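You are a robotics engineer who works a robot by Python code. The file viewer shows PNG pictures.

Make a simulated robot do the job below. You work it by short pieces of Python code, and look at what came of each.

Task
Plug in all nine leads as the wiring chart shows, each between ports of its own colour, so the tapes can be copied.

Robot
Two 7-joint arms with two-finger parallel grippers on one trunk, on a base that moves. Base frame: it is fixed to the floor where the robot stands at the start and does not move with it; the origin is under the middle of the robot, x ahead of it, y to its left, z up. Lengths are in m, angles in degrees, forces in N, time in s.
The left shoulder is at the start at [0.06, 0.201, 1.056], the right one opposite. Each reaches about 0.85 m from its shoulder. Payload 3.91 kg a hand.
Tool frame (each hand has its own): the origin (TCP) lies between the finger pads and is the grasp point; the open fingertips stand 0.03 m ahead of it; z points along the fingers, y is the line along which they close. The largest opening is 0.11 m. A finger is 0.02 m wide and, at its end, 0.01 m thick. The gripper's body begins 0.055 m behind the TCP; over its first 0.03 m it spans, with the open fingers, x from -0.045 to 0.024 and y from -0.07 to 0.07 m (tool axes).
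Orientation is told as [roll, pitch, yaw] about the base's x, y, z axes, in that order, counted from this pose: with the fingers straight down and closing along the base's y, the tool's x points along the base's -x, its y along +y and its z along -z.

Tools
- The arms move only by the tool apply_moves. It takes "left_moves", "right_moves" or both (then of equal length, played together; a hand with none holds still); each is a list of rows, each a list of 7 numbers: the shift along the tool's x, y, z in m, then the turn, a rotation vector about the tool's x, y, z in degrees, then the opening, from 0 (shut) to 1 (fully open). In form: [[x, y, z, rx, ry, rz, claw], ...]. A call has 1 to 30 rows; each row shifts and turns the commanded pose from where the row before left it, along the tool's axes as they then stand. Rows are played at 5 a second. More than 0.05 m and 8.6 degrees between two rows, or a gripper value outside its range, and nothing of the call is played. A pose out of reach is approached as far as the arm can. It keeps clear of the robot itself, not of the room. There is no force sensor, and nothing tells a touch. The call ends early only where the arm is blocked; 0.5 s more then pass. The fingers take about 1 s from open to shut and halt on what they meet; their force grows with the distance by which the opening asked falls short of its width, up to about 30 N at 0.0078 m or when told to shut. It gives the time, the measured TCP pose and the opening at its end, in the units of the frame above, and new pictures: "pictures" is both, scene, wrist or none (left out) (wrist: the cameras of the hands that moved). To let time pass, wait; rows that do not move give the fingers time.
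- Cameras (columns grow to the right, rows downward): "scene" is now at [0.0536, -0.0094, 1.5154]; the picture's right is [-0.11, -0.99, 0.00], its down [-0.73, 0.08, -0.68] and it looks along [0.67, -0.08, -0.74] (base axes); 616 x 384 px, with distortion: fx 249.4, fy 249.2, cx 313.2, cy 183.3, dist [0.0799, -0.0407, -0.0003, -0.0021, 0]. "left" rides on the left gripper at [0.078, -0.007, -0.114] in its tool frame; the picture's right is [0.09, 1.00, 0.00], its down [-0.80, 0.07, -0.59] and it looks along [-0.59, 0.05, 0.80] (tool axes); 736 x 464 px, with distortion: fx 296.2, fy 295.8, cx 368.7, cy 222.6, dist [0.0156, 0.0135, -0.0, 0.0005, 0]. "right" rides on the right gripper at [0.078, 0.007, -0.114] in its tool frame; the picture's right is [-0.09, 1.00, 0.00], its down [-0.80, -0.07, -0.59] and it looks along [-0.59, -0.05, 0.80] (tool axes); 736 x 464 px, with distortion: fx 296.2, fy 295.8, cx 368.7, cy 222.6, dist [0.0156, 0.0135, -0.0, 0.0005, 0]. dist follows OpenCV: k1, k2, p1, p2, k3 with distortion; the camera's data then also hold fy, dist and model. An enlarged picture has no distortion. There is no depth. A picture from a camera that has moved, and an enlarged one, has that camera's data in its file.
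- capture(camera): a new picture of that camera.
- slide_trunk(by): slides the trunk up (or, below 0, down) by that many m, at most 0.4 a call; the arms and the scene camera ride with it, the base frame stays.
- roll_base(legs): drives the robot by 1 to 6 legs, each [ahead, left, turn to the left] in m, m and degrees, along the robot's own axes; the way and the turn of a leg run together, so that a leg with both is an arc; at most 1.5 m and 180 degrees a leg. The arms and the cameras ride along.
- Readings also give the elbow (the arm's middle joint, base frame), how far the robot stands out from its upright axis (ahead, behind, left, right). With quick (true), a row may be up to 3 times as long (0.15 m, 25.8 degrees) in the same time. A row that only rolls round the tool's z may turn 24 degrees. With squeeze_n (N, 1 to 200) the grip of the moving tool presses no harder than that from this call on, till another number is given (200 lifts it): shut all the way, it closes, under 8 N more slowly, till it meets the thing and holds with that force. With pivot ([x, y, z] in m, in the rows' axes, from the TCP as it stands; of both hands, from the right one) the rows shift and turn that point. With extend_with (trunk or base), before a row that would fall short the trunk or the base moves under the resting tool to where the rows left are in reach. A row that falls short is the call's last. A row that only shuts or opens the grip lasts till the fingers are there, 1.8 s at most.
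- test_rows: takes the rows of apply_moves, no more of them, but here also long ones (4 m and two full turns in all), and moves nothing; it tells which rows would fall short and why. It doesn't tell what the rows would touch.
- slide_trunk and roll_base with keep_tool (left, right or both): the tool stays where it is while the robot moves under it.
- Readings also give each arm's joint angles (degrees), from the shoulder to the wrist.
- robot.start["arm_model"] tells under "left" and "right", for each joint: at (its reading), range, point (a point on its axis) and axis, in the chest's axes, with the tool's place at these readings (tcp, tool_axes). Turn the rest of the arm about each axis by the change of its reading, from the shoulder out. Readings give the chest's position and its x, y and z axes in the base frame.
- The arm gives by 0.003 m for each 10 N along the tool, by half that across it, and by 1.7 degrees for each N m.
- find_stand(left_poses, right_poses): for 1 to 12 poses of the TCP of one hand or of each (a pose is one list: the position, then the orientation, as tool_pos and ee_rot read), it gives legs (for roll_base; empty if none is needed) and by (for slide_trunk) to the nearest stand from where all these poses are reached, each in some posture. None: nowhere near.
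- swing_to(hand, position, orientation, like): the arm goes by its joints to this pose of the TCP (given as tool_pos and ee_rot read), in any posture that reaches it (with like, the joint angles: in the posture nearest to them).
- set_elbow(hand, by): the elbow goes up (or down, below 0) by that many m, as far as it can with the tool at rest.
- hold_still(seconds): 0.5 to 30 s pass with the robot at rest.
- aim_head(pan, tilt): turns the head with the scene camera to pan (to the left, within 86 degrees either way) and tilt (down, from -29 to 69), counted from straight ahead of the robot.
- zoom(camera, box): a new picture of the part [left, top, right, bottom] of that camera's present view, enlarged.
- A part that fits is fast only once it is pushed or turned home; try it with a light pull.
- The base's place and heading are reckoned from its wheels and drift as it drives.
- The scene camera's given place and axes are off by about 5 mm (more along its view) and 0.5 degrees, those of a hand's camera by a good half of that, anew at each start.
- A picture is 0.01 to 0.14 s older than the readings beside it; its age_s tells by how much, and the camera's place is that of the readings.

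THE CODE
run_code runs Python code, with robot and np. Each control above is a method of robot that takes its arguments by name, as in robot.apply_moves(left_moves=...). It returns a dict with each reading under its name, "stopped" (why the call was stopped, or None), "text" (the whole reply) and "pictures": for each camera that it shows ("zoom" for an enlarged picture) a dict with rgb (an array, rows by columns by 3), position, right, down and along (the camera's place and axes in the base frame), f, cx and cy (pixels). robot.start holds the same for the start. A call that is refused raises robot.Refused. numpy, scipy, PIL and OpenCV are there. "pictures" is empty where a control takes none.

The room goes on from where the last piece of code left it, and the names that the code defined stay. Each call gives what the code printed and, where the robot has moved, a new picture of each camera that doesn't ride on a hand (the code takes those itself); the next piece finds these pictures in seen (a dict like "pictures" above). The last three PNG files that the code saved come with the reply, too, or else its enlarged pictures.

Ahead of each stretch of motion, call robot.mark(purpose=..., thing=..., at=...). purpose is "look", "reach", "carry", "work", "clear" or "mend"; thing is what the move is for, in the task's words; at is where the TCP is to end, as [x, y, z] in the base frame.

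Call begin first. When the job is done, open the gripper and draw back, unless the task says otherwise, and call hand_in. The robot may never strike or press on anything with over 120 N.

Request:
begin()

```text
The code runs in /workdir/runs/start0.
time_s: 0.0
left_tool_pos: [0.4265, 0.1314, 1.1529]
left_ee_rot: [0.0, 0.0, -0.1]
left_grip_width: 0.11
left_joint angles: [-26.5, 16.6, -1.8, 85.1, -17.7, 87.0, 27.0]
left_elbow: [0.1496, 0.2752, 1.3739]
right_tool_pos: [0.4012, -0.1946, 1.1754]
right_ee_rot: [0.0, 0.1, 0.0]
right_grip_width: 0.1101
right_joint angles: [-5.8, 8.4, 15.3, 87.6, -20.9, 91.7, 21.9]
right_elbow: [0.1063, -0.3149, 1.3726]
trunk travel left (down, up): [-0.5, 0.09]
robot x, y, heading: [0.0008, 0.0003, -0.2]
stands out: [0.476, 0.287, 0.344, 0.385]
chest position: [0.0013, 0.0002, 1.0559]
chest axes: [[1.0, 0.0, -0.0015], [0.0, 1.0, 0.0002], [0.0015, -0.0002, 1.0]]
head pan, tilt: [-6.4, 47.3]
at 0 s; pictures: scene
```

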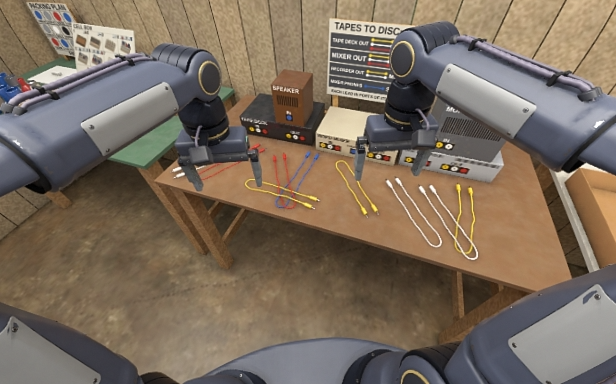

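```python
import pickle, json
from PIL import Image
print(robot.start.keys())
print({k:v for k,v in robot.start.items() if k not in ('pictures','text')})
def save(p,name):
    Image.fromarray(p['rgb']).save(name)
r=robot.zoom(camera='scene',box=[300,0,460,110]); save(r['pictures']['zoom'],'z1.png')
r=robot.capture(camera='left'); save(r['pictures']['left'],'l.png'); print({k:v for k,v in r['pictures']['left'].items() if k!='rgb'})
r=robot.capture(camera='right'); save(r['pictures']['right'],'r.png')
print(r['text'])
```

```text
dict_keys(['stopped', 'text', 'time_s', 'left_tool_pos', 'left_ee_rot', 'left_grip_width', 'left_joint angles', 'left_elbow', 'right_tool_pos', 'right_ee_rot', 'right_grip_width', 'right_joint angles', 'right_elbow', 'trunk travel left (down, up)', 'robot x, y, heading', 'stands out', 'chest position', 'chest axes', 'head pan, tilt', 'pictures', 'arm_model'])
{'stopped': None, 'time_s': 0.0, 'left_tool_pos': [0.4265, 0.1314, 1.1529], 'left_ee_rot': [0.0, 0.0, -0.1], 'left_grip_width': 0.11, 'left_joint angles': [-26.5, 16.6, -1.8, 85.1, -17.7, 87.0, 27.0], 'left_elbow': [0.1496, 0.2752, 1.3739], 'right_tool_pos': [0.4012, -0.1946, 1.1754], 'right_ee_rot': [0.0, 0.1, 0.0], 'right_grip_width': 0.1101, 'right_joint angles': [-5.8, 8.4, 15.3, 87.6, -20.9, 91.7, 21.9], 'right_elbow': [0.1063, -0.3149, 1.3726], 'trunk travel left (down, up)': [-0.5, 0.09], 'robot x, y, heading': [0.0008, 0.0003, -0.2], 'stands out': [0.476, 0.287, 0.344, 0.385], 'chest position': [0.0013, 0.0002, 1.0559], 'chest axes': [[1.0, 0.0, -0.0015], [0.0, 1.0, 0.0002], [0.0015, -0.0002, 1.0]], 'head pan, tilt': [-6.4, 47.3], 'arm_model': {'left': {'at': [-26.47, 16.64, -1.82, 85.12, -17.67, 87.01, 26.98], 'range': [[-129.0, 129.0], [-84.0, 118.0], [-147.0, 147.0], [2.0, 152.0],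 [-164.0, 164.0], [-115.0, 115.0], [-172.0, 172.0]], 'point': [[0.0587, 0.1464, -0.1509], [0.0584, 0.2016, 0.0003], [0.0843, 0.2228, 0.096], [0.1446, 0.2722, 0.3194], [0.2335, 0.227, 0.3144], [0.4223, 0.1309, 0.3038], [0.4225, 0.1309, 0.2338]], 'axis': [[-0.0014, 0.3431, 0.9393], [0.4462, 0.8409, -0.3065], [-0.2549, -0.2089, -0.9442], [0.4187, 0.8563, -0.3025], [-0.8901, 0.453, 0.05], [0.4536, 0.8912, 0.0008], [-0.0022, 0.0002, 1.0]], 'slides': [False, False, False, False, False, False, False], 'tcp': [0.4228, 0.1308, 0.0988], 'tool_axes': [[-1.0, -0.0001, -0.0022], [-0.0001, 1.0, -0.0002], [0.0022, -0.0002, -1.0]]}, 'right': {'at': [-5.84, 8.4, 15.3, 87.56, -20.87, 91.71, 21.92], 'range': [[-129.0, 129.0], [-84.0, 118.0], [-147.0, 147.0], [2.0, 152.0], [-164.0, 164.0], [-115.0, 115.0], [-172.0, 172.0]], 'point': [[0.0587, -0.1461, -0.1508], [0.0584, -0.2012, 0.0003], [0.073, -0.2342, 0.0951], [0.1071, -0.3111, 0.3163], [0.1997, -0.274, 0.3195], [0.3966, -0.195, 0.3263], [0.3967, -0.195, 0.2563]], 'axis': [[0.0014, 0.3427, -0.9394], [-0.1022, 0.9346, 0.3408], [0.144, -0.3251, 0.9347], [-0.3584, 0.8633, 0.3555], [0.9277, 0.3719, 0.0321], [-0.3721, 0.9282, -0.0006], [0.0023, 0.0002, -1.0]], 'slides': [False, False, False, False, False, False, False], 'tcp': [0.397, -0.195, 0.1213], 'tool_axes': [[-1.0, 0.0013, -0.0023], [0.0013, 1.0, 0.0002], [0.0023, 0.0002, -1.0]]}}}
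{'position': array([0.3484, 0.1244, 1.2661]), 'right': array([-0.0893,  0.996 , -0.0014]), 'down': array([0.8019, 0.0726, 0.593 ]), 'along': array([ 0.5908,  0.0519, -0.8052]), 'f': 296.2, 'cx': 368.7, 'cy': 222.6, 'fy': 295.8, 'dist': array([ 0.0156,  0.0135, -0.    ,  0.0005,  0.    ]), 'model': 'radial', 'age_s': 0.079}
taken
at 0 s; pictures: z1.png, l.png, r.png
```

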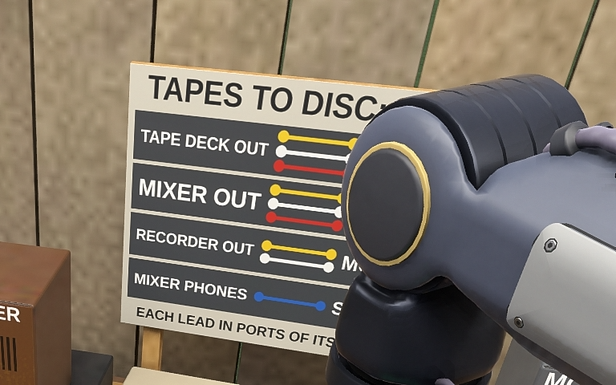

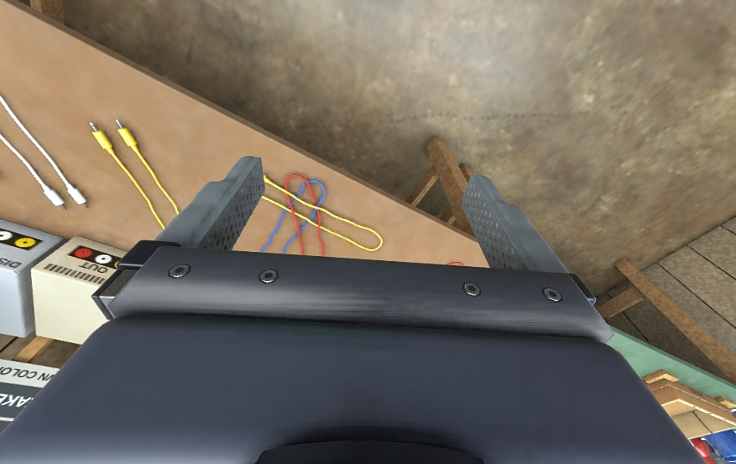

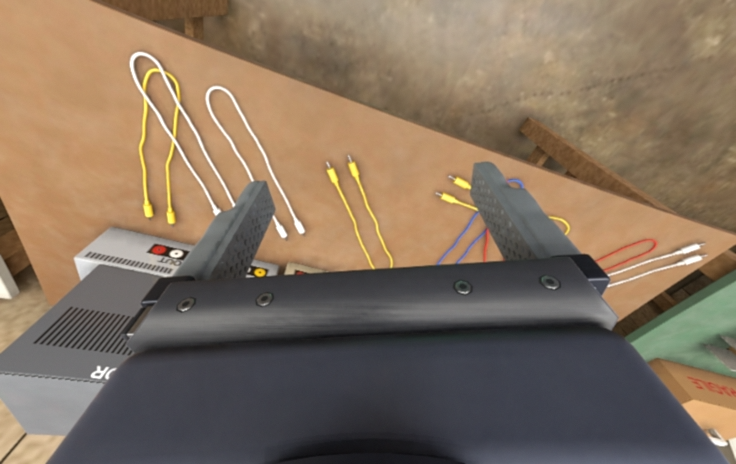

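```python
r=robot.zoom(camera='scene',box=[220,60,380,160]); save(r['pictures']['zoom'],'z1.png')
r=robot.zoom(camera='scene',box=[360,90,520,190]); save(r['pictures']['zoom'],'z2.png')
r=robot.zoom(camera='scene',box=[150,110,350,235]); save(r['pictures']['zoom'],'z3.png')
print({k:v for k,v in r['pictures']['zoom'].items() if k!='rgb'})
print({k:v for k,v in robot.start['pictures']['scene'].items() if k!='rgb'})
```

```text
{'position': array([ 0.0536, -0.0094,  1.5154]), 'right': array([-0.1119, -0.9937,  0.    ]), 'down': array([-0.7312,  0.0824, -0.6771]), 'along': array([ 0.6729, -0.0758, -0.7359]), 'f': 771.8, 'cx': 496.2, 'cy': 225.3, 'age_s': 0.073}
{'position': array([ 0.0536, -0.0094,  1.5154]), 'right': array([-0.1119, -0.9937,  0.    ]), 'down': array([-0.7312,  0.0824, -0.6771]), 'along': array([ 0.6729, -0.0758, -0.7359]), 'f': 249.4, 'cx': 313.2, 'cy': 183.3, 'fy': 249.2, 'dist': array([ 0.0799, -0.0407, -0.0003, -0.0021,  0.    ]), 'model': 'radial', 'age_s': 0.073}
at 0 s; pictures: z1.png, z2.png, z3.png
```

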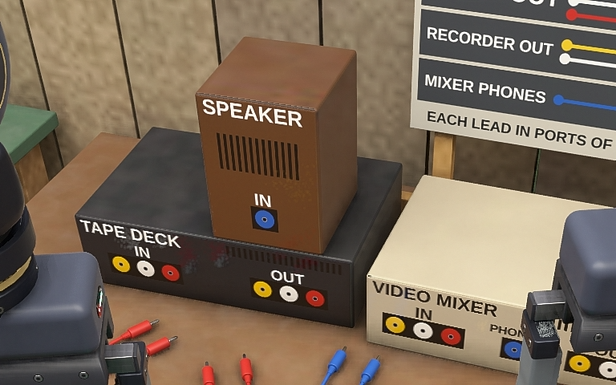

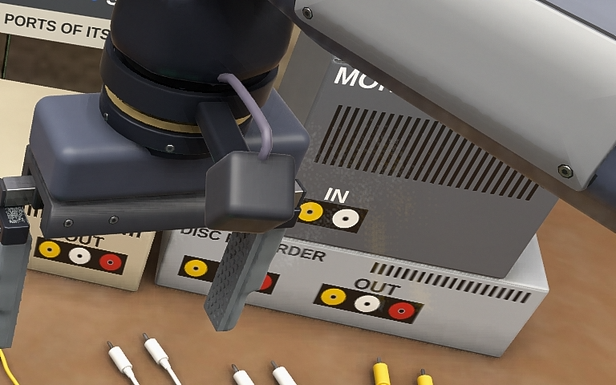

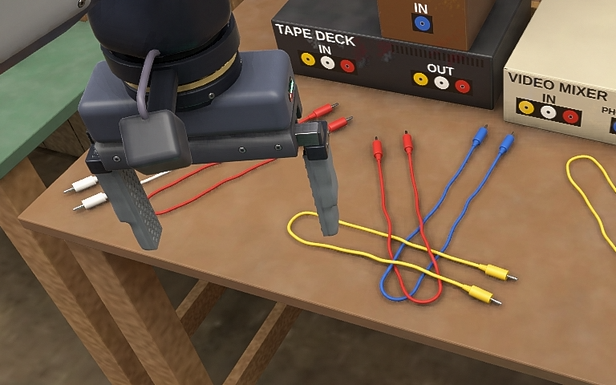

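```python
import cv2
from scipy.spatial.transform import Rotation as Rot
np.set_printoptions(precision=4,suppress=True,linewidth=150)
def Kd(p):
    K=np.array([[p['f'],0,p['cx']],[0,p.get('fy',p['f']),p['cy']],[0,0,1.]])
    d=np.array(p.get('dist',np.zeros(5)),float)
    return K,d
def Rc(p):
    R=np.array([p['right'],p['down'],p['along']],float).T
    u,s,vt=np.linalg.svd(R); return u@vt
def ray(p,uv):
    K,d=Kd(p)
    x=cv2.undistortPointsIter(np.array([[uv]],float),K,d,None,None,(3,100,1e-10))[0,0]
    v=Rc(p)@np.array([x[0],x[1],1.]); return np.array(p['position'],float),v/np.linalg.norm(v)
def proj(p,X):
    K,d=Kd(p); X=np.atleast_2d(np.array(X,float))
    Y=(X-np.array(p['position']))@Rc(p)
    return cv2.projectPoints(Y,np.zeros(3),np.zeros(3),K,d)[0][:,0].squeeze()
def onz(p,uv,z):
    o,v=ray(p,uv); return o+v*(z-o[2])/v[2]
def onplane(p,uv,P,n):
    o,v=ray(p,uv); return o+v*((np.array(P)-o)@n)/(v@n)
def tri(obs):
    A=np.zeros((3,3));b=np.zeros(3);rs=[]
    for p,uv in obs:
        o,v=ray(p,uv);M=np.eye(3)-np.outer(v,v);A+=M;b+=M@o;rs.append((o,M))
    X=np.linalg.solve(A,b)
    return X,[round(float(np.linalg.norm(M@(X-o))),4) for o,M in rs]
def Z(cam,box,name=None):
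    p=robot.zoom(camera=cam,box=[int(b) for b in box])['pictures']['zoom']
    if name: save(p,name)
    return p
def C(cam,name=None):
    p=robot.capture(camera=cam)['pictures'][cam]
    if name: save(p,name)
    return p
S0=robot.start['pictures']['scene']; L0=C('left'); R0=C('right')
a=Z('scene',[320,150,520,275],'z1.png')
b=Z('right',[100,40,400,230],'z2.png')
c=Z('left',[20,80,320,270],'z3.png')
```

```text
at 0 s; pictures: z1.png, z2.png, z3.png
```

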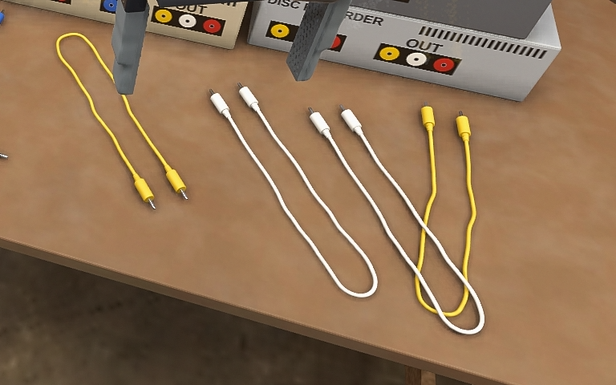

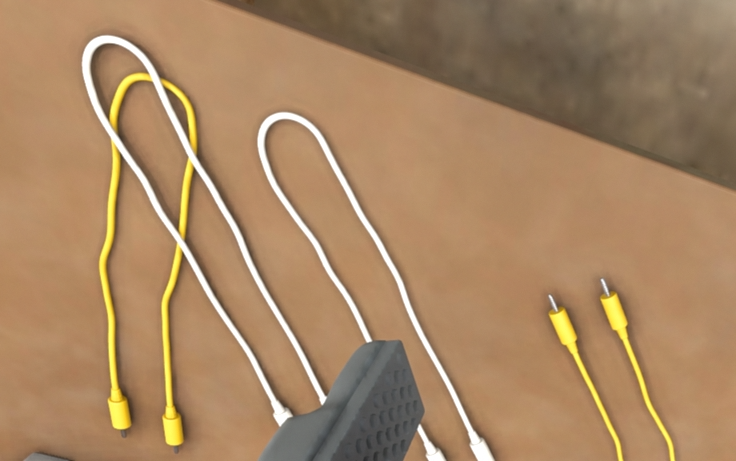

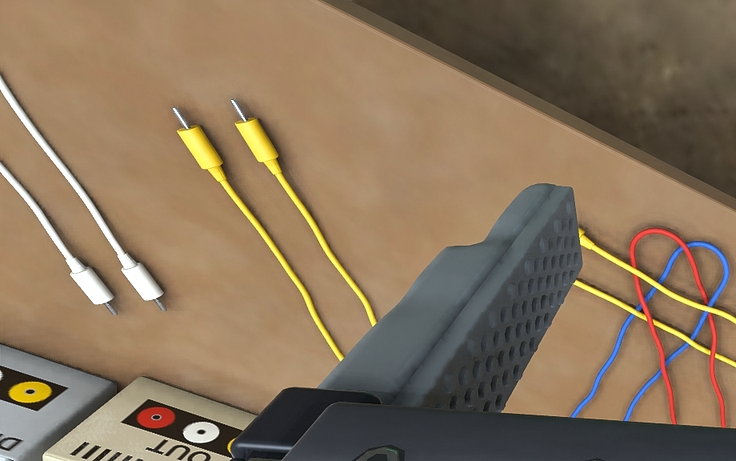

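```python
print(tri([(a,(145,190)),(b,(613,311)),(c,(258,139))]))
print(tri([(a,(176,180)),(b,(563,326)),(c,(201,146))]))
print(tri([(a,(154,208)),(b,(603,279)),(c,(233,99))]))
print(tri([(a,(185,198)),(b,(550,295)),(c,(175,107))]))
print(tri([(a,(428,118)),(b,(173,429))]))
print(tri([(a,(464,127)),(b,(119,413))]))
print('ports mixer out',tri([(a,(213,26)),(c,(156,417))]),tri([(a,(188,21)),(c,(201,432))]),tri([(a,(281,31)),(c,(31,392))]))
```

```text
(array([ 0.5548, -0.2421,  0.8018]), [0.0057, 0.0048, 0.0012])
(array([ 0.5629, -0.2804,  0.8034]), [0.0054, 0.0047, 0.0013])
(array([ 0.5281, -0.2457,  0.8042]), [0.0052, 0.0047, 0.0009])
(array([ 0.5372, -0.2848,  0.8038]), [0.0042, 0.0041, 0.0008])
(array([ 0.6859, -0.6901,  0.7171]), [0.0029, 0.0029])
(array([ 0.6577, -0.7229,  0.7265]), [0.0024, 0.0024])
ports mixer out (array([ 0.7993, -0.4017,  0.8187]), [0.0017, 0.0017]) (array([ 0.8126, -0.3708,  0.8193]), [0.0019, 0.0019]) (array([ 0.7794, -0.4892,  0.819 ]), [0.002, 0.002])
at 0 s; pictures: none, as the robot has not moved
```

```python
zt=0.795
print(tri([(b,(613,311)),(c,(258,139))]),tri([(b,(563,326)),(c,(201,146))]))
for uv in [(156,180),(300,222),(400,254),(520,288),(570,270),(530,160)]: print(uv,onz(S0,uv,zt))
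for uv in [(216,0),(735,184)]: print(uv,onz(b,uv,zt))
for uv in [(330,0),(735,200)]: print(uv,onz(c,uv,zt))
for uv in [(244,133),(312,146),(315,148),(395,166),(398,167),(490,182)]: print(uv,onz(S0,uv,zt))
Image.fromarray(S0['rgb']).resize((1848,1152),Image.LANCZOS).save('z1.png')
```

```text
(array([ 0.5539, -0.2374,  0.8063]), [0.0013, 0.0013]) (array([ 0.5616, -0.2754,  0.808 ]), [0.0014, 0.0014])
(156, 180) [0.7974 0.518  0.795 ]
(300, 222) [ 0.5381 -0.0185  0.795 ]
(400, 254) [ 0.3878 -0.3166  0.795 ]
(520, 288) [ 0.2572 -0.6083  0.795 ]
(570, 270) [ 0.289  -0.7864  0.795 ]
(530, 160) [ 0.7418 -0.9927  0.795 ]
(216, 0) [ 0.3423 -0.4457  0.795 ]
(735, 184) [ 0.4754 -0.1459  0.795 ]
(330, 0) [ 0.4647 -0.1698  0.795 ]
(735, 200) [0.5732 0.0737 0.795 ]
(244, 133) [1.0729 0.2071 0.795 ]
(312, 146) [ 0.9419 -0.104   0.795 ]
(315, 148) [ 0.9263 -0.1159  0.795 ]
(395, 166) [ 0.7715 -0.4331  0.795 ]
(398, 167) [ 0.7642 -0.4433  0.795 ]
(490, 182) [ 0.6427 -0.7605  0.795 ]
at 0 s; pictures: z1.png
```

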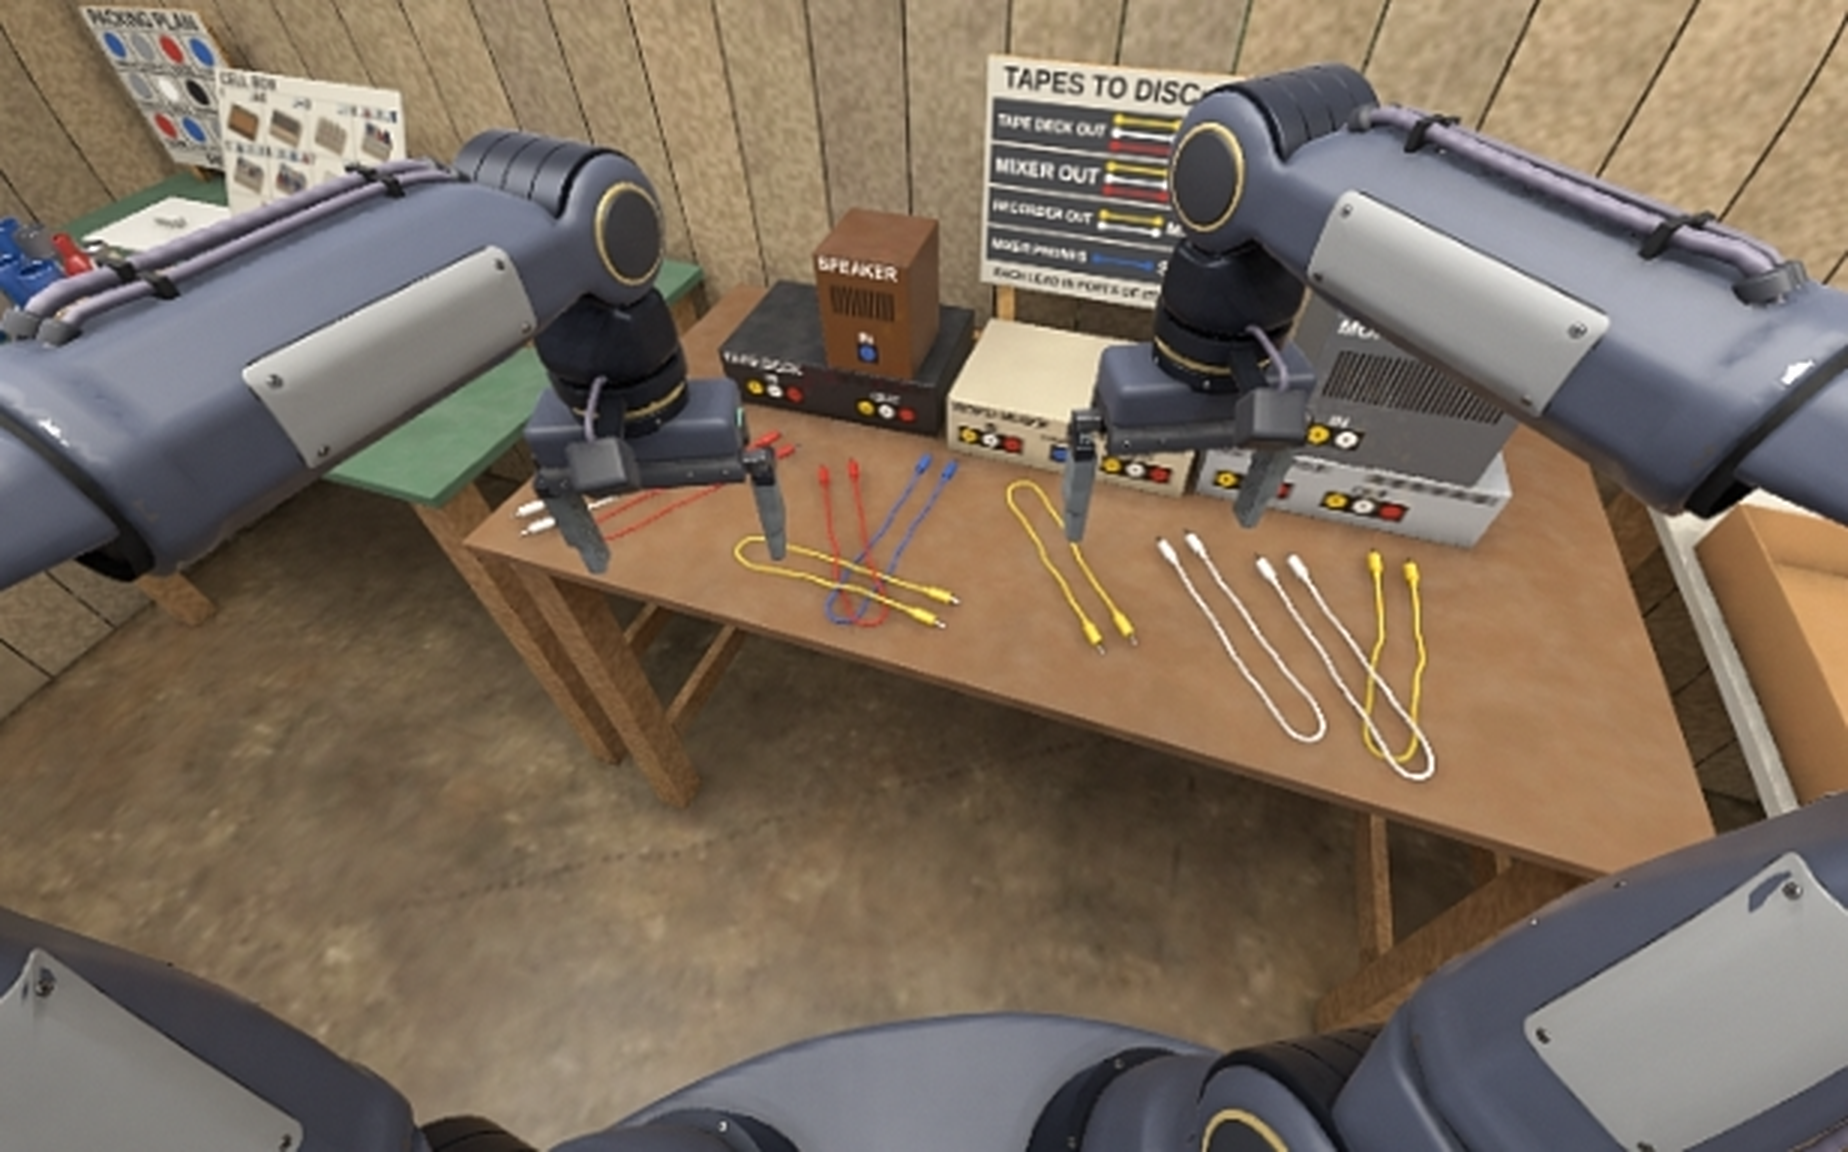

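```python
from scipy.optimize import least_squares
AM=robot.start['arm_model']
def fk(hand,q,full=False):
    m=AM[hand]; R=np.eye(3); t=np.zeros(3); pts=[]; axs=[]
    for i in range(7):
        a=np.array(m['axis'][i]);a/=np.linalg.norm(a);p=np.array(m['point'][i])
        pts.append(R@p+t); axs.append(R@a)
        Ri=Rot.from_rotvec(a*np.radians(q[i]-m['at'][i])).as_matrix()
        t=R@(p-Ri@p)+t; R=R@Ri
    P=R@np.array(m['tcp'])+t; Rt=R@np.array(m['tool_axes']).T
    return (P,Rt,np.array(pts),np.array(axs)) if full else (P,Rt)
R00=np.diag([-1.,1,-1])
def e2R(e): return Rot.from_euler('xyz',e,degrees=True).as_matrix()@R00
def R2e(R): return Rot.from_matrix(R@R00.T).as_euler('xyz',degrees=True)
def ik(hand,P,R,q0=None,iters=60,w=0.0):
    m=AM[hand]; rg=np.array(m['range'],float); q=np.array(m['at'] if q0 is None else q0,float)
    mid=rg.mean(1); half=(rg[:,1]-rg[:,0])/2
    for it in range(iters):
        p,r,pts,axs=fk(hand,q,True)
        e=np.r_[P-p,0.3*Rot.from_matrix(R@r.T).as_rotvec()]
        J=np.vstack([np.cross(axs,p-pts).T,0.3*axs.T])
        Jp=J.T@np.linalg.inv(J@J.T+1e-4*np.eye(6))
        dq=Jp@e+(np.eye(7)-Jp@J)@(-0.15*((q-mid)/half)**5)*(it<iters-8)
        n=np.abs(dq).max()
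        if n>0.3: dq*=0.3/n
        q=np.clip(q+np.degrees(dq),rg[:,0]+1,rg[:,1]-1)
    p,r=fk(hand,q)
    return q,np.linalg.norm(P-p),np.degrees(np.linalg.norm(Rot.from_matrix(R@r.T).as_rotvec()))
def Rtool(yaw,tilt):
    return Rot.from_euler('z',yaw,degrees=True).as_matrix()@Rot.from_euler('y',-tilt,degrees=True).as_matrix()@R00
print(Rtool(0,30))
h=np.radians(-24); Tm=np.array([[np.cos(h),np.sin(h),0],[-np.sin(h),np.cos(h),0],[0,0,1]])
pl={'w1a':((545,504),(517,514)),'w1b':((553,522),(524,532)),'r2a':((755,443),(780,435)),'r2b':((772,455),(795,448)),
'r3a':((825,486),(822,465)),'r3b':((854,478),(853,459)),'b4a':((917,474),(928,455)),'b4b':((944,481),(952,463)),
'y5a':((930,592),(957,600)),'y5b':((915,612),(943,625)),'y6a':((1087,625),(1101,650)),'y6b':((1118,615),(1133,640)),
'w7a':((1172,561),(1160,538)),'w7b':((1200,553),(1188,532)),'w8a':((1273,580),(1260,558)),'w8b':((1304,576),(1290,553)),'y9a':((1377,572),(1373,548)),'y9b':((1412,584),(1410,558))}
PL={}
for k,(p0,p1) in pl.items():
    A=Tm@onz(S0,(np.array(p0)-1)/3,0.805);B=Tm@onz(S0,(np.array(p1)-1)/3,0.805)
    PL[k]=((A+B)/2,np.degrees(np.arctan2(*(B-A)[[1,0]])));print(k,PL[k])
po={'tY':(868,407),'tW':(887,410),'tR':(906,414),'miY':(969,435),'miW':(991,439),'miR':(1013,443),'ph':(1058,453),'moY':(1112,465),'moW':(1136,469),'moR':(1160,474),'riY':(1223,479),'riR':(1281,490),'roY':(1334,500),'roW':(1363,506),'roR':(1392,512),'monY':(1318,435),'monW':(1346,439),'sp':(867,352)}
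PO={}
for k,p0 in po.items():
    PO[k]=Tm@onplane(S0,(np.array(p0)-1)/3,Tm[0]*0.885,Tm[0]);print(k,PO[k])
```

```text
[[-0.866  0.     0.5  ]
 [ 0.     1.     0.   ]
 [-0.5    0.    -0.866]]
w1a (array([0.584 , 0.7519, 0.805 ]), np.float64(141.10259602178968))
w1b (array([0.5585, 0.7213, 0.805 ]), np.float64(139.04532013390474))
r2a (array([0.8139, 0.5235, 0.805 ]), np.float64(-43.16597126568732))
r2b (array([0.795 , 0.4888, 0.805 ]), np.float64(-45.15655585342199))
r3a (array([0.7647, 0.4127, 0.805 ]), np.float64(28.80986507645182))
r3b (array([0.7915, 0.378 , 0.805 ]), np.float64(23.945880406173153))
b4a (array([0.8299, 0.2866, 0.805 ]), np.float64(-2.493209007290487))
b4b (array([0.8255, 0.2467, 0.805 ]), np.float64(0.74211824024139))
y5a (array([0.6056, 0.1847, 0.805 ]), np.float64(-93.3450603533382))
y5b (array([0.5675, 0.1908, 0.805 ]), np.float64(-102.51602865436323))
y6a (array([ 0.5995, -0.0007,  0.805 ]), np.float64(-144.98440559065642))
y6b (array([ 0.6251, -0.0333,  0.805 ]), np.float64(-145.11727027241483))
w7a (array([ 0.7661, -0.0649,  0.805 ]), np.float64(27.564177111102147))
w7b (array([ 0.7894, -0.0978,  0.805 ]), np.float64(27.941812564769982))
w8a (array([ 0.7697, -0.1866,  0.805 ]), np.float64(25.713116404649828))
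w8b (array([ 0.7889, -0.2221,  0.805 ]), np.float64(24.749551777663285))
y9a (array([ 0.8258, -0.3132,  0.805 ]), np.float64(2.676846893449853))
y9b (array([ 0.8193, -0.3531,  0.805 ]), np.float64(-2.313309263377123))
tY [0.885  0.389  0.8437]
tW [0.885  0.3591 0.8451]
tR [0.885  0.3297 0.8447]
miY [0.885  0.2335 0.8293]
miW [0.885  0.2006 0.83  ]
miR [0.885  0.168  0.8306]
ph [0.885  0.1025 0.8285]
moY [0.885  0.026  0.8259]
moW [ 0.885  -0.0068  0.8271]
moR [ 0.885  -0.0394  0.8265]
riY [ 0.885  -0.119   0.8384]
riR [ 0.885  -0.1917  0.8383]
roY [ 0.885  -0.2557  0.8383]
roW [ 0.885  -0.2902  0.8374]
roR [ 0.885  -0.324   0.8366]
monY [ 0.885  -0.2037  0.932 ]
monW [ 0.885  -0.2345  0.933 ]
sp [0.885  0.383  0.9371]
at 0 s; pictures: none, as the robot has not moved
```

```python
def gpose(p,yaw,tilt,off=0.023):
    R=Rtool(yaw,tilt); return np.array(p)-R[:,2]*off,R
def margin(hand,q):
    rg=np.array(AM[hand]['range']); return np.minimum(q-rg[:,0],rg[:,1]-q).min()
def chk(u0,v0,zc,tilt=30):
    c=np.array([u0,v0,zc])
    items=[(k,v[0],v[1]) for k,v in PL.items() if k[-1]=='a' or k in('y9b',)]+[(k,v-np.array([0.018,0,0]),0) for k,v in PO.items() if k in('tY','miR','ph','moY','riY','roR','monY','sp')]
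    for k,p,y in items:
        P,R=gpose(p,y,tilt); s=k.ljust(5)
        for hand in('left','right'):
            q,e,a=ik(hand,P-c,R)
            s+=f" | {hand[0]} {'OK ' if e<0.002 and a<1 else '-- '} {np.round(q).astype(int)} m{margin(hand,q):.0f}".ljust(58)
        print(s)
chk(0.24,0.06,1.056)
```

```text
w1a   | l OK  [ 29  58 -42  60 -10  56 100] m58                 | r --  [-105  117   51    3  -19  114 -135] m1          
r2a   | l OK  [ 45  53  13  64   5  48 -88] m62                 | r --  [ -74  117   19    3  -59  104 -171] m1          
r3a   | l OK  [-16  52 -44 108 -44  -6  65] m44                 | r OK  [-47  95  12  34 -50  45  45] m23                
b4a   | l OK  [ -8  51 -20  99 -35   1  27] m53                 | r OK  [-42  88   3  44 -52  50  74] m30                
y5a   | l OK  [ 27  43  21 121 -12  22 -92] m31                 | r OK  [-71  86 -35  67  10  75 140] m32                
y6a   | l OK  [ -2  66  30  94 -26  52 -99] m52                 | r OK  [-62  83 -59  93  38  74 142] m30                
w7a   | l OK  [-54  78 -20  71 -33  44  98] m40                 | r OK  [-13  49 -16 110 -53  -7  27] m42                
w8a   | l OK  [-54  95 -12  34 -32  65  93] m23                 | r OK  [ 22  42   7 108 -36   4 -13] m44                
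y9a   | l --  [-45 117  -6   3 -33 114  18] m1                  | r OK  [ 27  45   4  92 -32  10  -3] m60                
y9b   | l --  [-46 117  -4   3 -31 114   4] m1                  | r OK  [ 30  45   4  90 -30  10  -4] m62                
tY    | l OK  [ 12  45  -6  87 -22  15   0] m65                 | r --  [-51 117  14   3 -45  86  34] m1                 
miR   | l OK  [-23  57 -20  89 -38  13  46] m61                 | r OK  [-32  73   0  64 -55  38  70] m45                
ph    | l OK  [-30  62 -20  84 -39  17  54] m56                 | r OK  [-28  67  -4  75 -58  31  71] m51                
moY   | l OK  [-35  68 -17  76 -39  24  60] m50                 | r OK  [-23  61  -8  83 -59  23  68] m57                
riY   | l OK  [-41  82  -9  48 -36  44  61] m36                 | r OK  [ -8  51 -10  91 -54  15  49] m61                
roR   | l --  [-42 117  -4   3 -30 114   3] m1                  | r OK  [ 25  46   6  82 -29  19  -3] m70                
monY  | l --  [-45 100  -3   3 -32  77  46] m1                  | r OK  [  6  37   3  89 -39  27  21] m63                
sp    | l OK  [  6  36  -7  86 -18  26  -3] m66                 | r --  [-52 112  14   3 -47  91  34] m1
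at 0 s; pictures: none, as the robot has not moved
```

```python
print(Tm@onz(S0,(443,340),0),Tm@onz(S0,(226,267),0))
robot.mark(purpose='reach',thing='leads on the table',at=[0.66,-0.085,1.153])
r=robot.roll_base(legs=[[0.219,0.015,-23.8]]); print(r['text'])
```

```text
[ 0.5415 -0.5319  0.    ] [0.5428 0.737  0.    ]
time_s: 2.0
left_tool_pos: [0.6588, -0.0823, 1.1534]
left_ee_rot: [0.1, 0.2, -23.5]
left_grip_width: 0.11
left_joint angles: [-26.4, 16.7, -1.8, 85.0, -17.6, 87.1, 26.9]
left_elbow: [0.4573, 0.1563, 1.3757]
right_tool_pos: [0.5044, -0.3718, 1.1754]
right_ee_rot: [0.0, 0.2, -23.7]
right_grip_width: 0.1101
right_joint angles: [-5.8, 8.5, 15.3, 87.5, -20.9, 91.8, 21.9]
right_elbow: [0.1911, -0.3581, 1.3737]
trunk travel left (down, up): [-0.5, 0.09]
robot x, y, heading: [0.2165, -0.0333, -23.5]
stands out: [0.478, 0.287, 0.344, 0.385]
chest position: [0.2171, -0.0316, 1.0556]
chest axes: [[0.9162, -0.4007, -0.0019], [0.4007, 0.9162, 0.0002], [0.0016, -0.001, 1.0]]
head pan, tilt: [-6.4, 47.3]
at 2 s; pictures: scene
```

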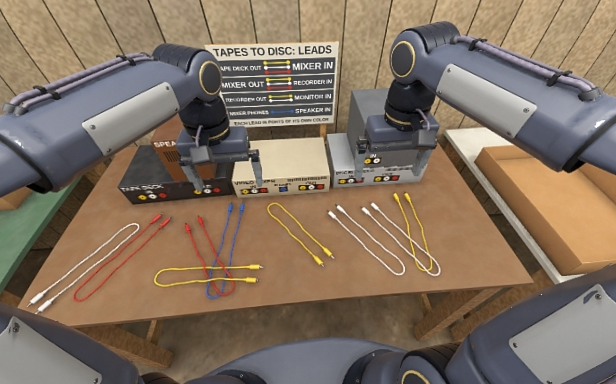

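```python
S1=C('scene');L1=C('left');R1=C('right')
z1=Z('scene',[195,35,350,132],'z1.png')
z2=Z('scene',[15,190,275,325],'z2.png')
z3=Z('scene',[225,150,455,290],'z3.png')
```

```text
at 2 s; pictures: z1.png, z2.png, z3.png
```

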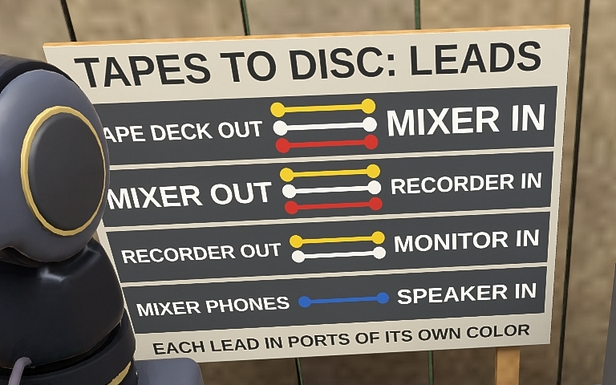

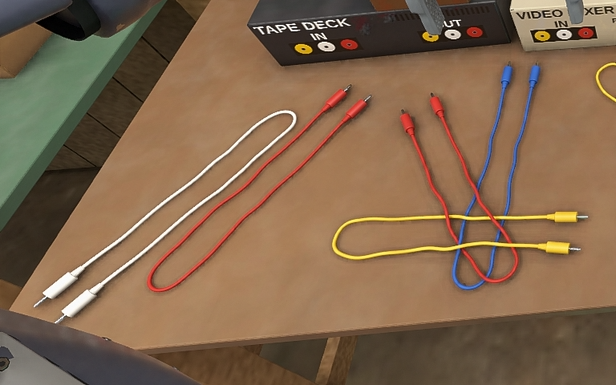

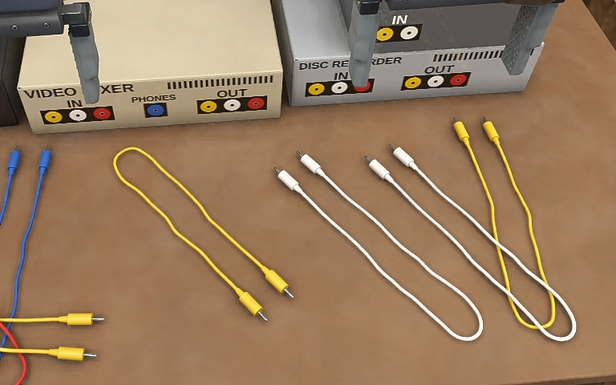

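```python
save(L1,'l.png');save(R1,'r.png')
z4=Z('scene',[150,235,270,310],'z4.png')
```

```text
at 2 s; pictures: l.png, r.png, z4.png
```

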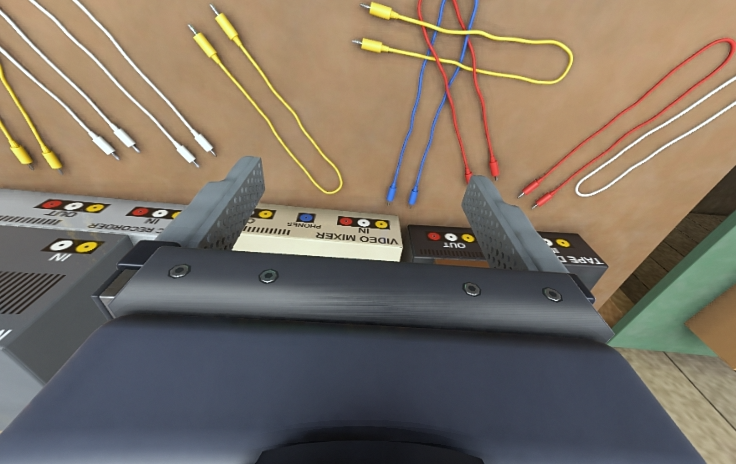

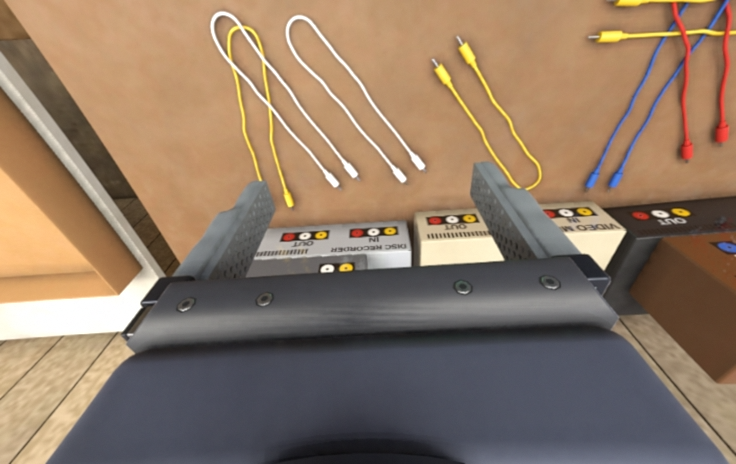

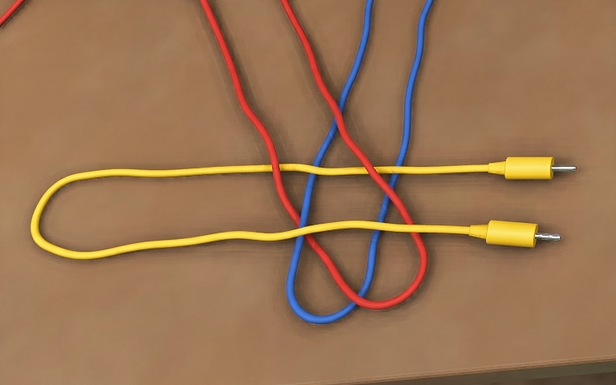

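```python
za=Z('left',[290,185,410,260],'z1.png')
zb=Z('right',[275,190,405,272],'z2.png')
zc=Z('scene',[325,145,425,207],'z3.png')
print(za['f'],zb['f'],zc['f'])
```

```text
1818.0 1663.4 1550.3
at 2 s; pictures: z1.png, z2.png, z3.png
```

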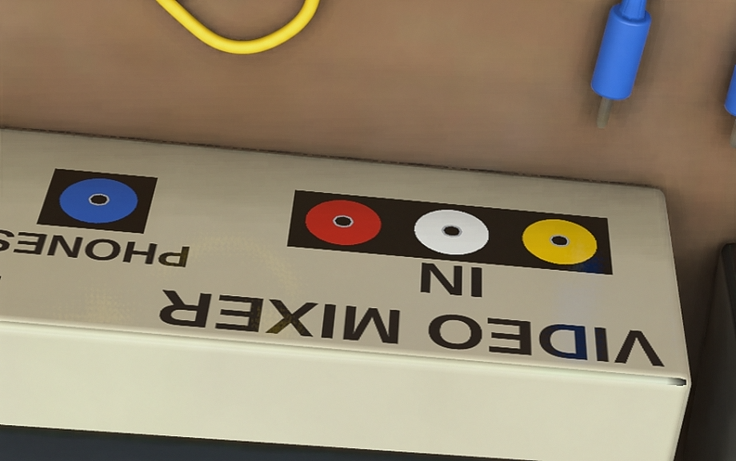

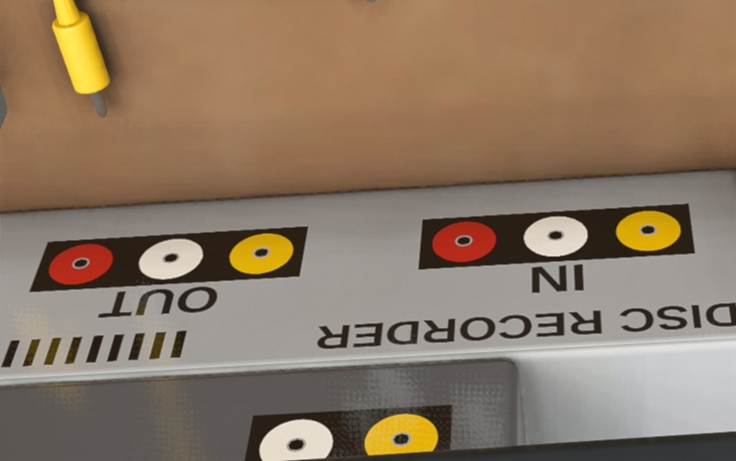

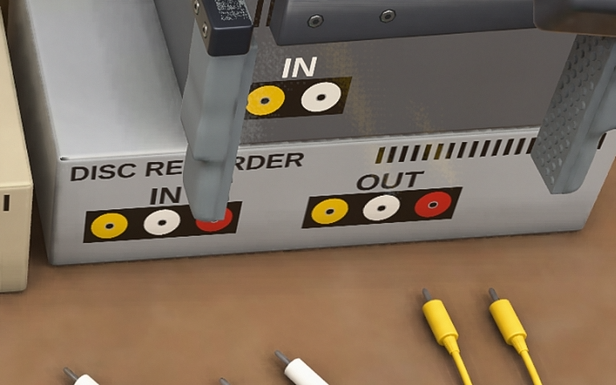

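```python
from scipy import ndimage as ndi
from PIL import ImageDraw
def toT(p):
    q=dict(p)
    for k in('position','right','down','along'): q[k]=Tm@np.array(p[k],float)
    return q
def Ct(cam,name=None): return toT(C(cam,name))
def Zt(cam,box,name=None): return toT(Z(cam,box,name))
SZ={'scene':(616,384),'left':(736,464),'right':(736,464)}
def Zat(cam,uv,w=None,name=None):
    W,H=SZ[cam]; w=w or W/6; hh=w*H/W
    x0=np.clip(uv[0]-w/2,0,W-w); y0=np.clip(uv[1]-hh/2,0,H-hh)
    return Zt(cam,[round(x0),round(y0),round(x0+w),round(y0+hh)],name)
def colmask(rgb,col):
    f=rgb.astype(float); r,g,b=f[...,0],f[...,1],f[...,2]; mx=f.max(2)+1; mn=f.min(2); s=(mx-mn)/mx
    if col=='Y': return (s>0.62)&(g>0.62*r)&(r>g*0.98)&(r>90)
    if col=='R': return (s>0.6)&(g<0.42*r)&(r>70)
    if col=='B': return (b>r*1.6)&(b>g*1.2)&(b>70)
    if col=='W': return (s<0.22)&(mn>140)
def findholes(p,col,rpx):
    # dark blobs ringed by colour col; rpx = expected hole radius (px, major)
    g=ndi.gaussian_filter(p['rgb'].astype(float).max(2),max(0.7,rpx*0.08)); m=colmask(p['rgb'],col); out=[]
    loc=ndi.maximum_filter(g,int(rpx*4)|1); lo=ndi.minimum_filter(g,int(rpx*4)|1)
    lab,n=ndi.label((g<(loc+lo)/2)&(loc-lo>45))
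    for i,sl in enumerate(ndi.find_objects(lab)):
        hgt=sl[0].stop-sl[0].start; wid=sl[1].stop-sl[1].start
        if not(rpx*1.0<max(wid,hgt)<rpx*3.2) or min(wid,hgt)<rpx*0.5: continue
        ys,xs=np.nonzero(lab[sl]==i+1); ys=ys+sl[0].start; xs=xs+sl[1].start
        c=np.array([xs.mean(),ys.mean()]); cov=np.cov(np.vstack([xs,ys])); w,V=np.linalg.eigh(cov)
        if len(xs)<0.85*4*np.pi*np.sqrt(abs(w[0]*w[1])): continue
        t=np.linspace(0,2*np.pi,24,endpoint=False); ring=c[:,None]+V@(np.sqrt(w)[:,None]*2*2.4*np.array([np.cos(t),np.sin(t)]))
        ok=(ring[0]>0)&(ring[0]<m.shape[1]-1)&(ring[1]>0)&(ring[1]<m.shape[0]-1)
        fr=m[np.round(ring[1,ok]).astype(int),np.round(ring[0,ok]).astype(int)].sum()/24
        if fr>0.55: out.append((c,fr,2*np.sqrt(w[1])))
    return out
PCOL={k:(k[-1] if k[-1] in 'YWR' else 'B') for k in list(PO)+['riW','tiY','tiW','tiR']}
PO['riW']=(PO['riY']+PO['riR'])/2
man={'left':{'tR':(435,237),'tW':(451,238),'tY':(468,238),'miR':(346,221),'miW':(364,223),'miY':(381,224),'ph':(306,217),'moY':(265,214),'riW':(160,213),'riR':(143,212),'roY':(95,208),'roW':(74,206),'roR':(52,204),'monY':(87,247),'monW':(62,245),'tiY':(562,243),'tiW':(546,242)},
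'right':{'tR':(641,216),'tW':(660,214),'tY':(680,212),'miY':(584,211),'miW':(566,212),'miR':(549,214),'moY':(469,218),'moW':(451,219),'moR':(434,220),'riY':(389,230),'riW':(373,231),'riR':(357,232),'roY':(321,234),'roW':(305,235),'roR':(289,236),'monY':(346,267),'monW':(327,268),'sp':(727,247)},
'scene':{'tiY':(143,195),'tiW':(153,195),'tiR':(162,194),'tY':(197,191),'tW':(206,190),'tR':(215,190),'miY':(244,191),'miW':(254,191),'miR':(263,190),'ph':(283,188),'moY':(302,187),'moW':(311,186),'moR':(320,186),'riY':(343,181),'riW':(351,181),'roY':(378,179),'roW':(387,178),'roR':(395,178),'monY':(368,161),'monW':(377,160)}}
FULL={'scene':toT(S1),'left':toT(L1),'right':toT(R1)}
def normxy(p,uv):
    K,d=Kd(p); return cv2.undistortPointsIter(np.array([[uv]],float),K,d,None,None,(3,100,1e-10))[0,0]
obs1={}
for cam in man:
    obs1[cam]={}
    for k,uv in man[cam].items():
        z=Zat(cam,uv); o,v=ray(FULL[cam],uv); X=o+v*(0.885-o[0])/v[0]; pr=proj(z,X)
        rpx=0.0026*z['f']/((X-o)@z['along'])
        hs=[h_ for h_ in findholes(z,PCOL[k],rpx) if np.linalg.norm(h_[0]-pr)<rpx*6]
        if hs:
            obs1[cam][k]=(normxy(z,hs[0][0]),z['f']); print(cam,k,np.round(hs[0][0]-pr,1),round(hs[0][1],2),round(hs[0][2]/rpx*2.6,2), np.abs(z['along']-FULL[cam]['along']).max().round(4))
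        else: print(cam,k,'none')
```

```text
left tR [-5.9 -6.2] 1.0 2.3 0.0
left tW [-0.2 -7.1] 1.0 2.46 0.0
left tY [-0.6 -2. ] 1.0 2.46 0.0
left miR [-0.6 -0.6] 1.0 2.39 0.0
left miW [-2.2 -2.9] 1.0 2.54 0.0
left miY [1.1 0.6] 1.0 2.47 0.0
left ph [0.6 2.3] 1.0 2.45 0.0
left moY [ 2.8 -1.2] 1.0 2.68 0.0
left riW [-0.7  1.1] 1.0 2.9 0.0
left riR [-16.1  -3.2] 1.0 2.83 0.0
left roY [-0.3 -2.6] 1.0 3.16 0.0
left roW [-1.9 -1.3] 1.0 3.29 0.0
left roR [-0.8 -0.4] 1.0 3.12 0.0
left monY [-2.8 -2.1] 1.0 3.17 0.0
left monW [-3.  -0.5] 1.0 3.38 0.0
left tiY [ 5.5 -1.8] 1.0 2.75 0.0
left tiW [ 1.9 -1. ] 0.62 2.42 0.0
right tR [-2.9 -3.9] 1.0 2.92 0.0
right tW [ 1.2 -2.4] 1.0 3.22 0.0
right tY [ 3.2 -1.1] 1.0 3.18 0.0
right miY [2.4 2.4] 1.0 2.91 0.0
right miW [-0.1  3.3] 1.0 2.93 0.0
right miR [-6.9 -2.2] 0.71 2.66 0.0
right moY [2.2 1.8] 1.0 2.55 0.0
right moW [6.5 2. ] 1.0 2.59 0.0
right moR [5.7 2.1] 1.0 2.36 0.0
right riY [5.1 5. ] 1.0 2.33 0.0
right riW [2.3 4.8] 1.0 2.37 0.0
right riR [0.2 4.4] 1.0 2.17 0.0
right roY [0.1 5.2] 1.0 2.46 0.0
right roW [-0.6  5. ] 1.0 2.4 0.0
right roR [-1.4  4.6] 1.0 2.22 0.0
right monY [-0.6  6.4] 1.0 2.42 0.0
right monW [1.1 6.4] 1.0 2.45 0.0
right sp [12.5  1.7] 1.0 3.22 0.0
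scene tiY [-3.1 13.8] 1.0 2.69 0.0
scene tiW [-2.7  8.1] 1.0 2.74 0.0
scene tiR [3.2 8.4] 1.0 2.5 0.0
scene tY [4.7 6. ] 0.79 2.45 0.0
scene tW [7.7 6.5] 1.0 2.77 0.0
scene tR [9.9 0.8] 1.0 2.26 0.0
scene miY [7.2 4.1] 1.0 2.53 0.0
scene miW [2.1 0.3] 1.0 2.53 0.0
scene miR [2.3 2.7] 1.0 2.08 0.0
scene ph [1.  6.7] 1.0 2.22 0.0
scene moY [4.1 4.7] 1.0 2.37 0.0
scene moW [2.4 7.5] 1.0 2.57 0.0
scene moR [0.6 4.1] 1.0 2.1 0.0
scene riY [-3.7  2.6] 1.0 2.51 0.0
scene riW [-1.  -1.1] 1.0 2.52 0.0
scene roY [0.2 0.3] 1.0 2.44 0.0
scene roW [-2.9  2.8] 1.0 2.42 0.0
scene roR [-0.5 -0.5] 1.0 2.29 0.0
scene monY [-2.8  1.4] 1.0 2.46 0.0
scene monW [-2.1  3.3] 1.0 2.46 0.0
at 2 s; pictures: 077_zoom.png, 078_zoom.png, 079_zoom.png
```

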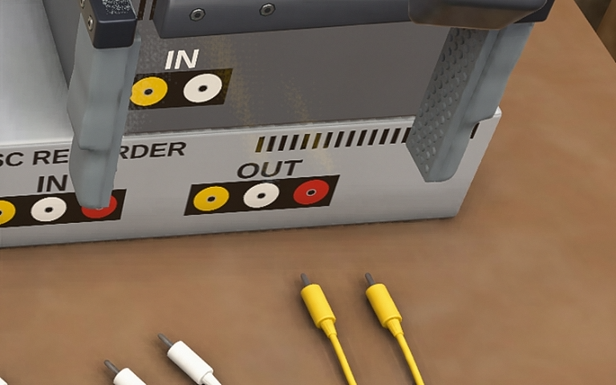

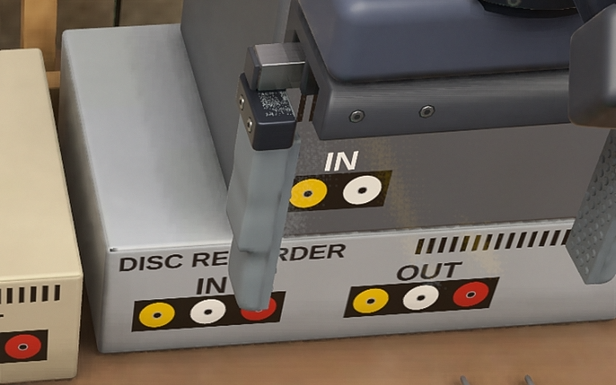

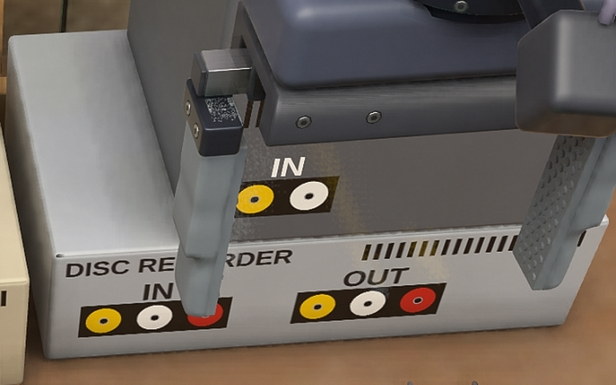

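```python
LCOL={k:k[0].upper() for k in PL}
def barrel(p,col,X,rad=0.0065):
    d=(np.array(X)-p['position'])@p['along']; rp=rad*p['f']/d
    m=colmask(p['rgb'],col)
    m=ndi.binary_closing(m,iterations=max(1,int(rp*0.12))); m=ndi.binary_fill_holes(m)&ndi.binary_dilation(m,iterations=int(rp*0.6))
    k=int(rp*1.45)|1
    o=cv2.morphologyEx(m.astype(np.uint8),cv2.MORPH_OPEN,cv2.getStructuringElement(cv2.MORPH_ELLIPSE,(k,k)))
    lab,n=ndi.label(o); pr=proj(p,X); best=None
    for i in range(n):
        ys,xs=np.nonzero(lab==i+1); c=np.array([xs.mean(),ys.mean()]); dd=np.linalg.norm(c-pr)
        if best is None or dd<best[0]: best=(dd,c,xs,ys)
    if best is None or best[0]>rp*4: return None
    w,V=np.linalg.eigh(np.cov(np.vstack(best[2:])))
    return best[1],V[:,1],np.sqrt(12*w)*d/p['f'],lab==lab[best[3][0],best[2][0]]
seed={'w1a':(41,310),'w1b':(48,318),'r2a':(156,218),'r2b':(165,222),'r3a':(188,228),'r3b':(201,220),'b4a':(231,207),'b4b':(243,207),'y5a':(254,267),'y5b':(250,281),'y6a':(319,262),'y6b':(329,253),'w7a':(333,215),'w7b':(340,209),'w8a':(367,212),'w8b':(376,206),'y9a':(397,197),'y9b':(408,197)}
seed['w1a']=(40,298);seed['w1b']=(48,305)
vis={'scene':list(seed),'left':['r2a','r2b','r3b','b4a','b4b','y5a','y5b','y6a','y6b','w7a','w7b','w8a','w8b','y9a','y9b'],'right':['r3a','r3b','b4a','b4b','y5a','y6a','y6b','w7a','w7b','w8a','w8b','y9a']}
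vis['left'][2]='r3a'
bar={};tiles=[]
for cam in vis:
    for k in vis[cam]:
        X=onz(FULL['scene'],seed[k],0.806); z=Zat(cam,proj(FULL[cam],X)); b_=barrel(z,LCOL[k],X)
        if b_ is None: print(cam,k,'none');continue
        obs1[cam][k]=(normxy(z,b_[0]),z['f']/3); bar[cam,k]=(z,b_)
        im=z['rgb'].copy(); im[b_[3]^ndi.binary_erosion(b_[3])]=[0,255,0]
        im=np.pad(im,((90,90),(90,90),(0,0))); c=b_[0].astype(int); tiles.append(im[c[1]:c[1]+180,c[0]:c[0]+180])
        print(cam,k,b_[2])
while len(tiles)%9: tiles.append(tiles[0]*0)
Image.fromarray(np.vstack([np.hstack(tiles[i:i+9]) for i in range(0,len(tiles),9)])).save('t.png')
```

```text
scene w1a [0.0112 0.0377]
scene w1b [0.0111 0.0381]
scene r2a [0.0121 0.0308]
scene r2b [0.012  0.0307]
scene r3a [0.0126 0.0265]
scene r3b [0.0125 0.026 ]
scene b4a [0.0119 0.0269]
scene b4b [0.0116 0.0266]
scene y5a [0.0129 0.0292]
scene y5b [0.0131 0.0287]
scene y6a [0.0127 0.0267]
scene y6b [0.0127 0.0274]
scene w7a [0.0115 0.027 ]
scene w7b [0.0113 0.0273]
scene w8a [0.0112 0.0268]
scene w8b [0.0111 0.0282]
scene y9a [0.013  0.0289]
scene y9b [0.0128 0.0288]
left r2a [0.0119 0.0299]
left r2b [0.0118 0.0297]
left r3a [0.0123 0.0275]
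left b4a [0.0117 0.0279]
left b4b [0.0116 0.0276]
left y5a none
left y5b [0.0139 0.0292]
left y6a [0.012 0.034]
left y6b none
left w7a [0.0117 0.0304]
left w7b [0.0117 0.0307]
left w8a [0.0118 0.0322]
left w8b [0.0122 0.0329]
left y9a [0.0143 0.0343]
left y9b [0.0146 0.0351]
right r3a [0.0165 0.031 ]
right r3b [0.016  0.0293]
right b4a [0.0136 0.0305]
right b4b [0.0132 0.0305]
right y5a [0.0139 0.03  ]
right y6a [0.0137 0.0275]
right y6b [0.0135 0.0271]
right w7a [0.0119 0.0273]
right w7b [0.0117 0.0272]
right w8a [0.0116 0.0277]
right w8b [0.0118 0.0279]
right y9a [0.0127 0.0284]
at 2 s; pictures: t.png
```

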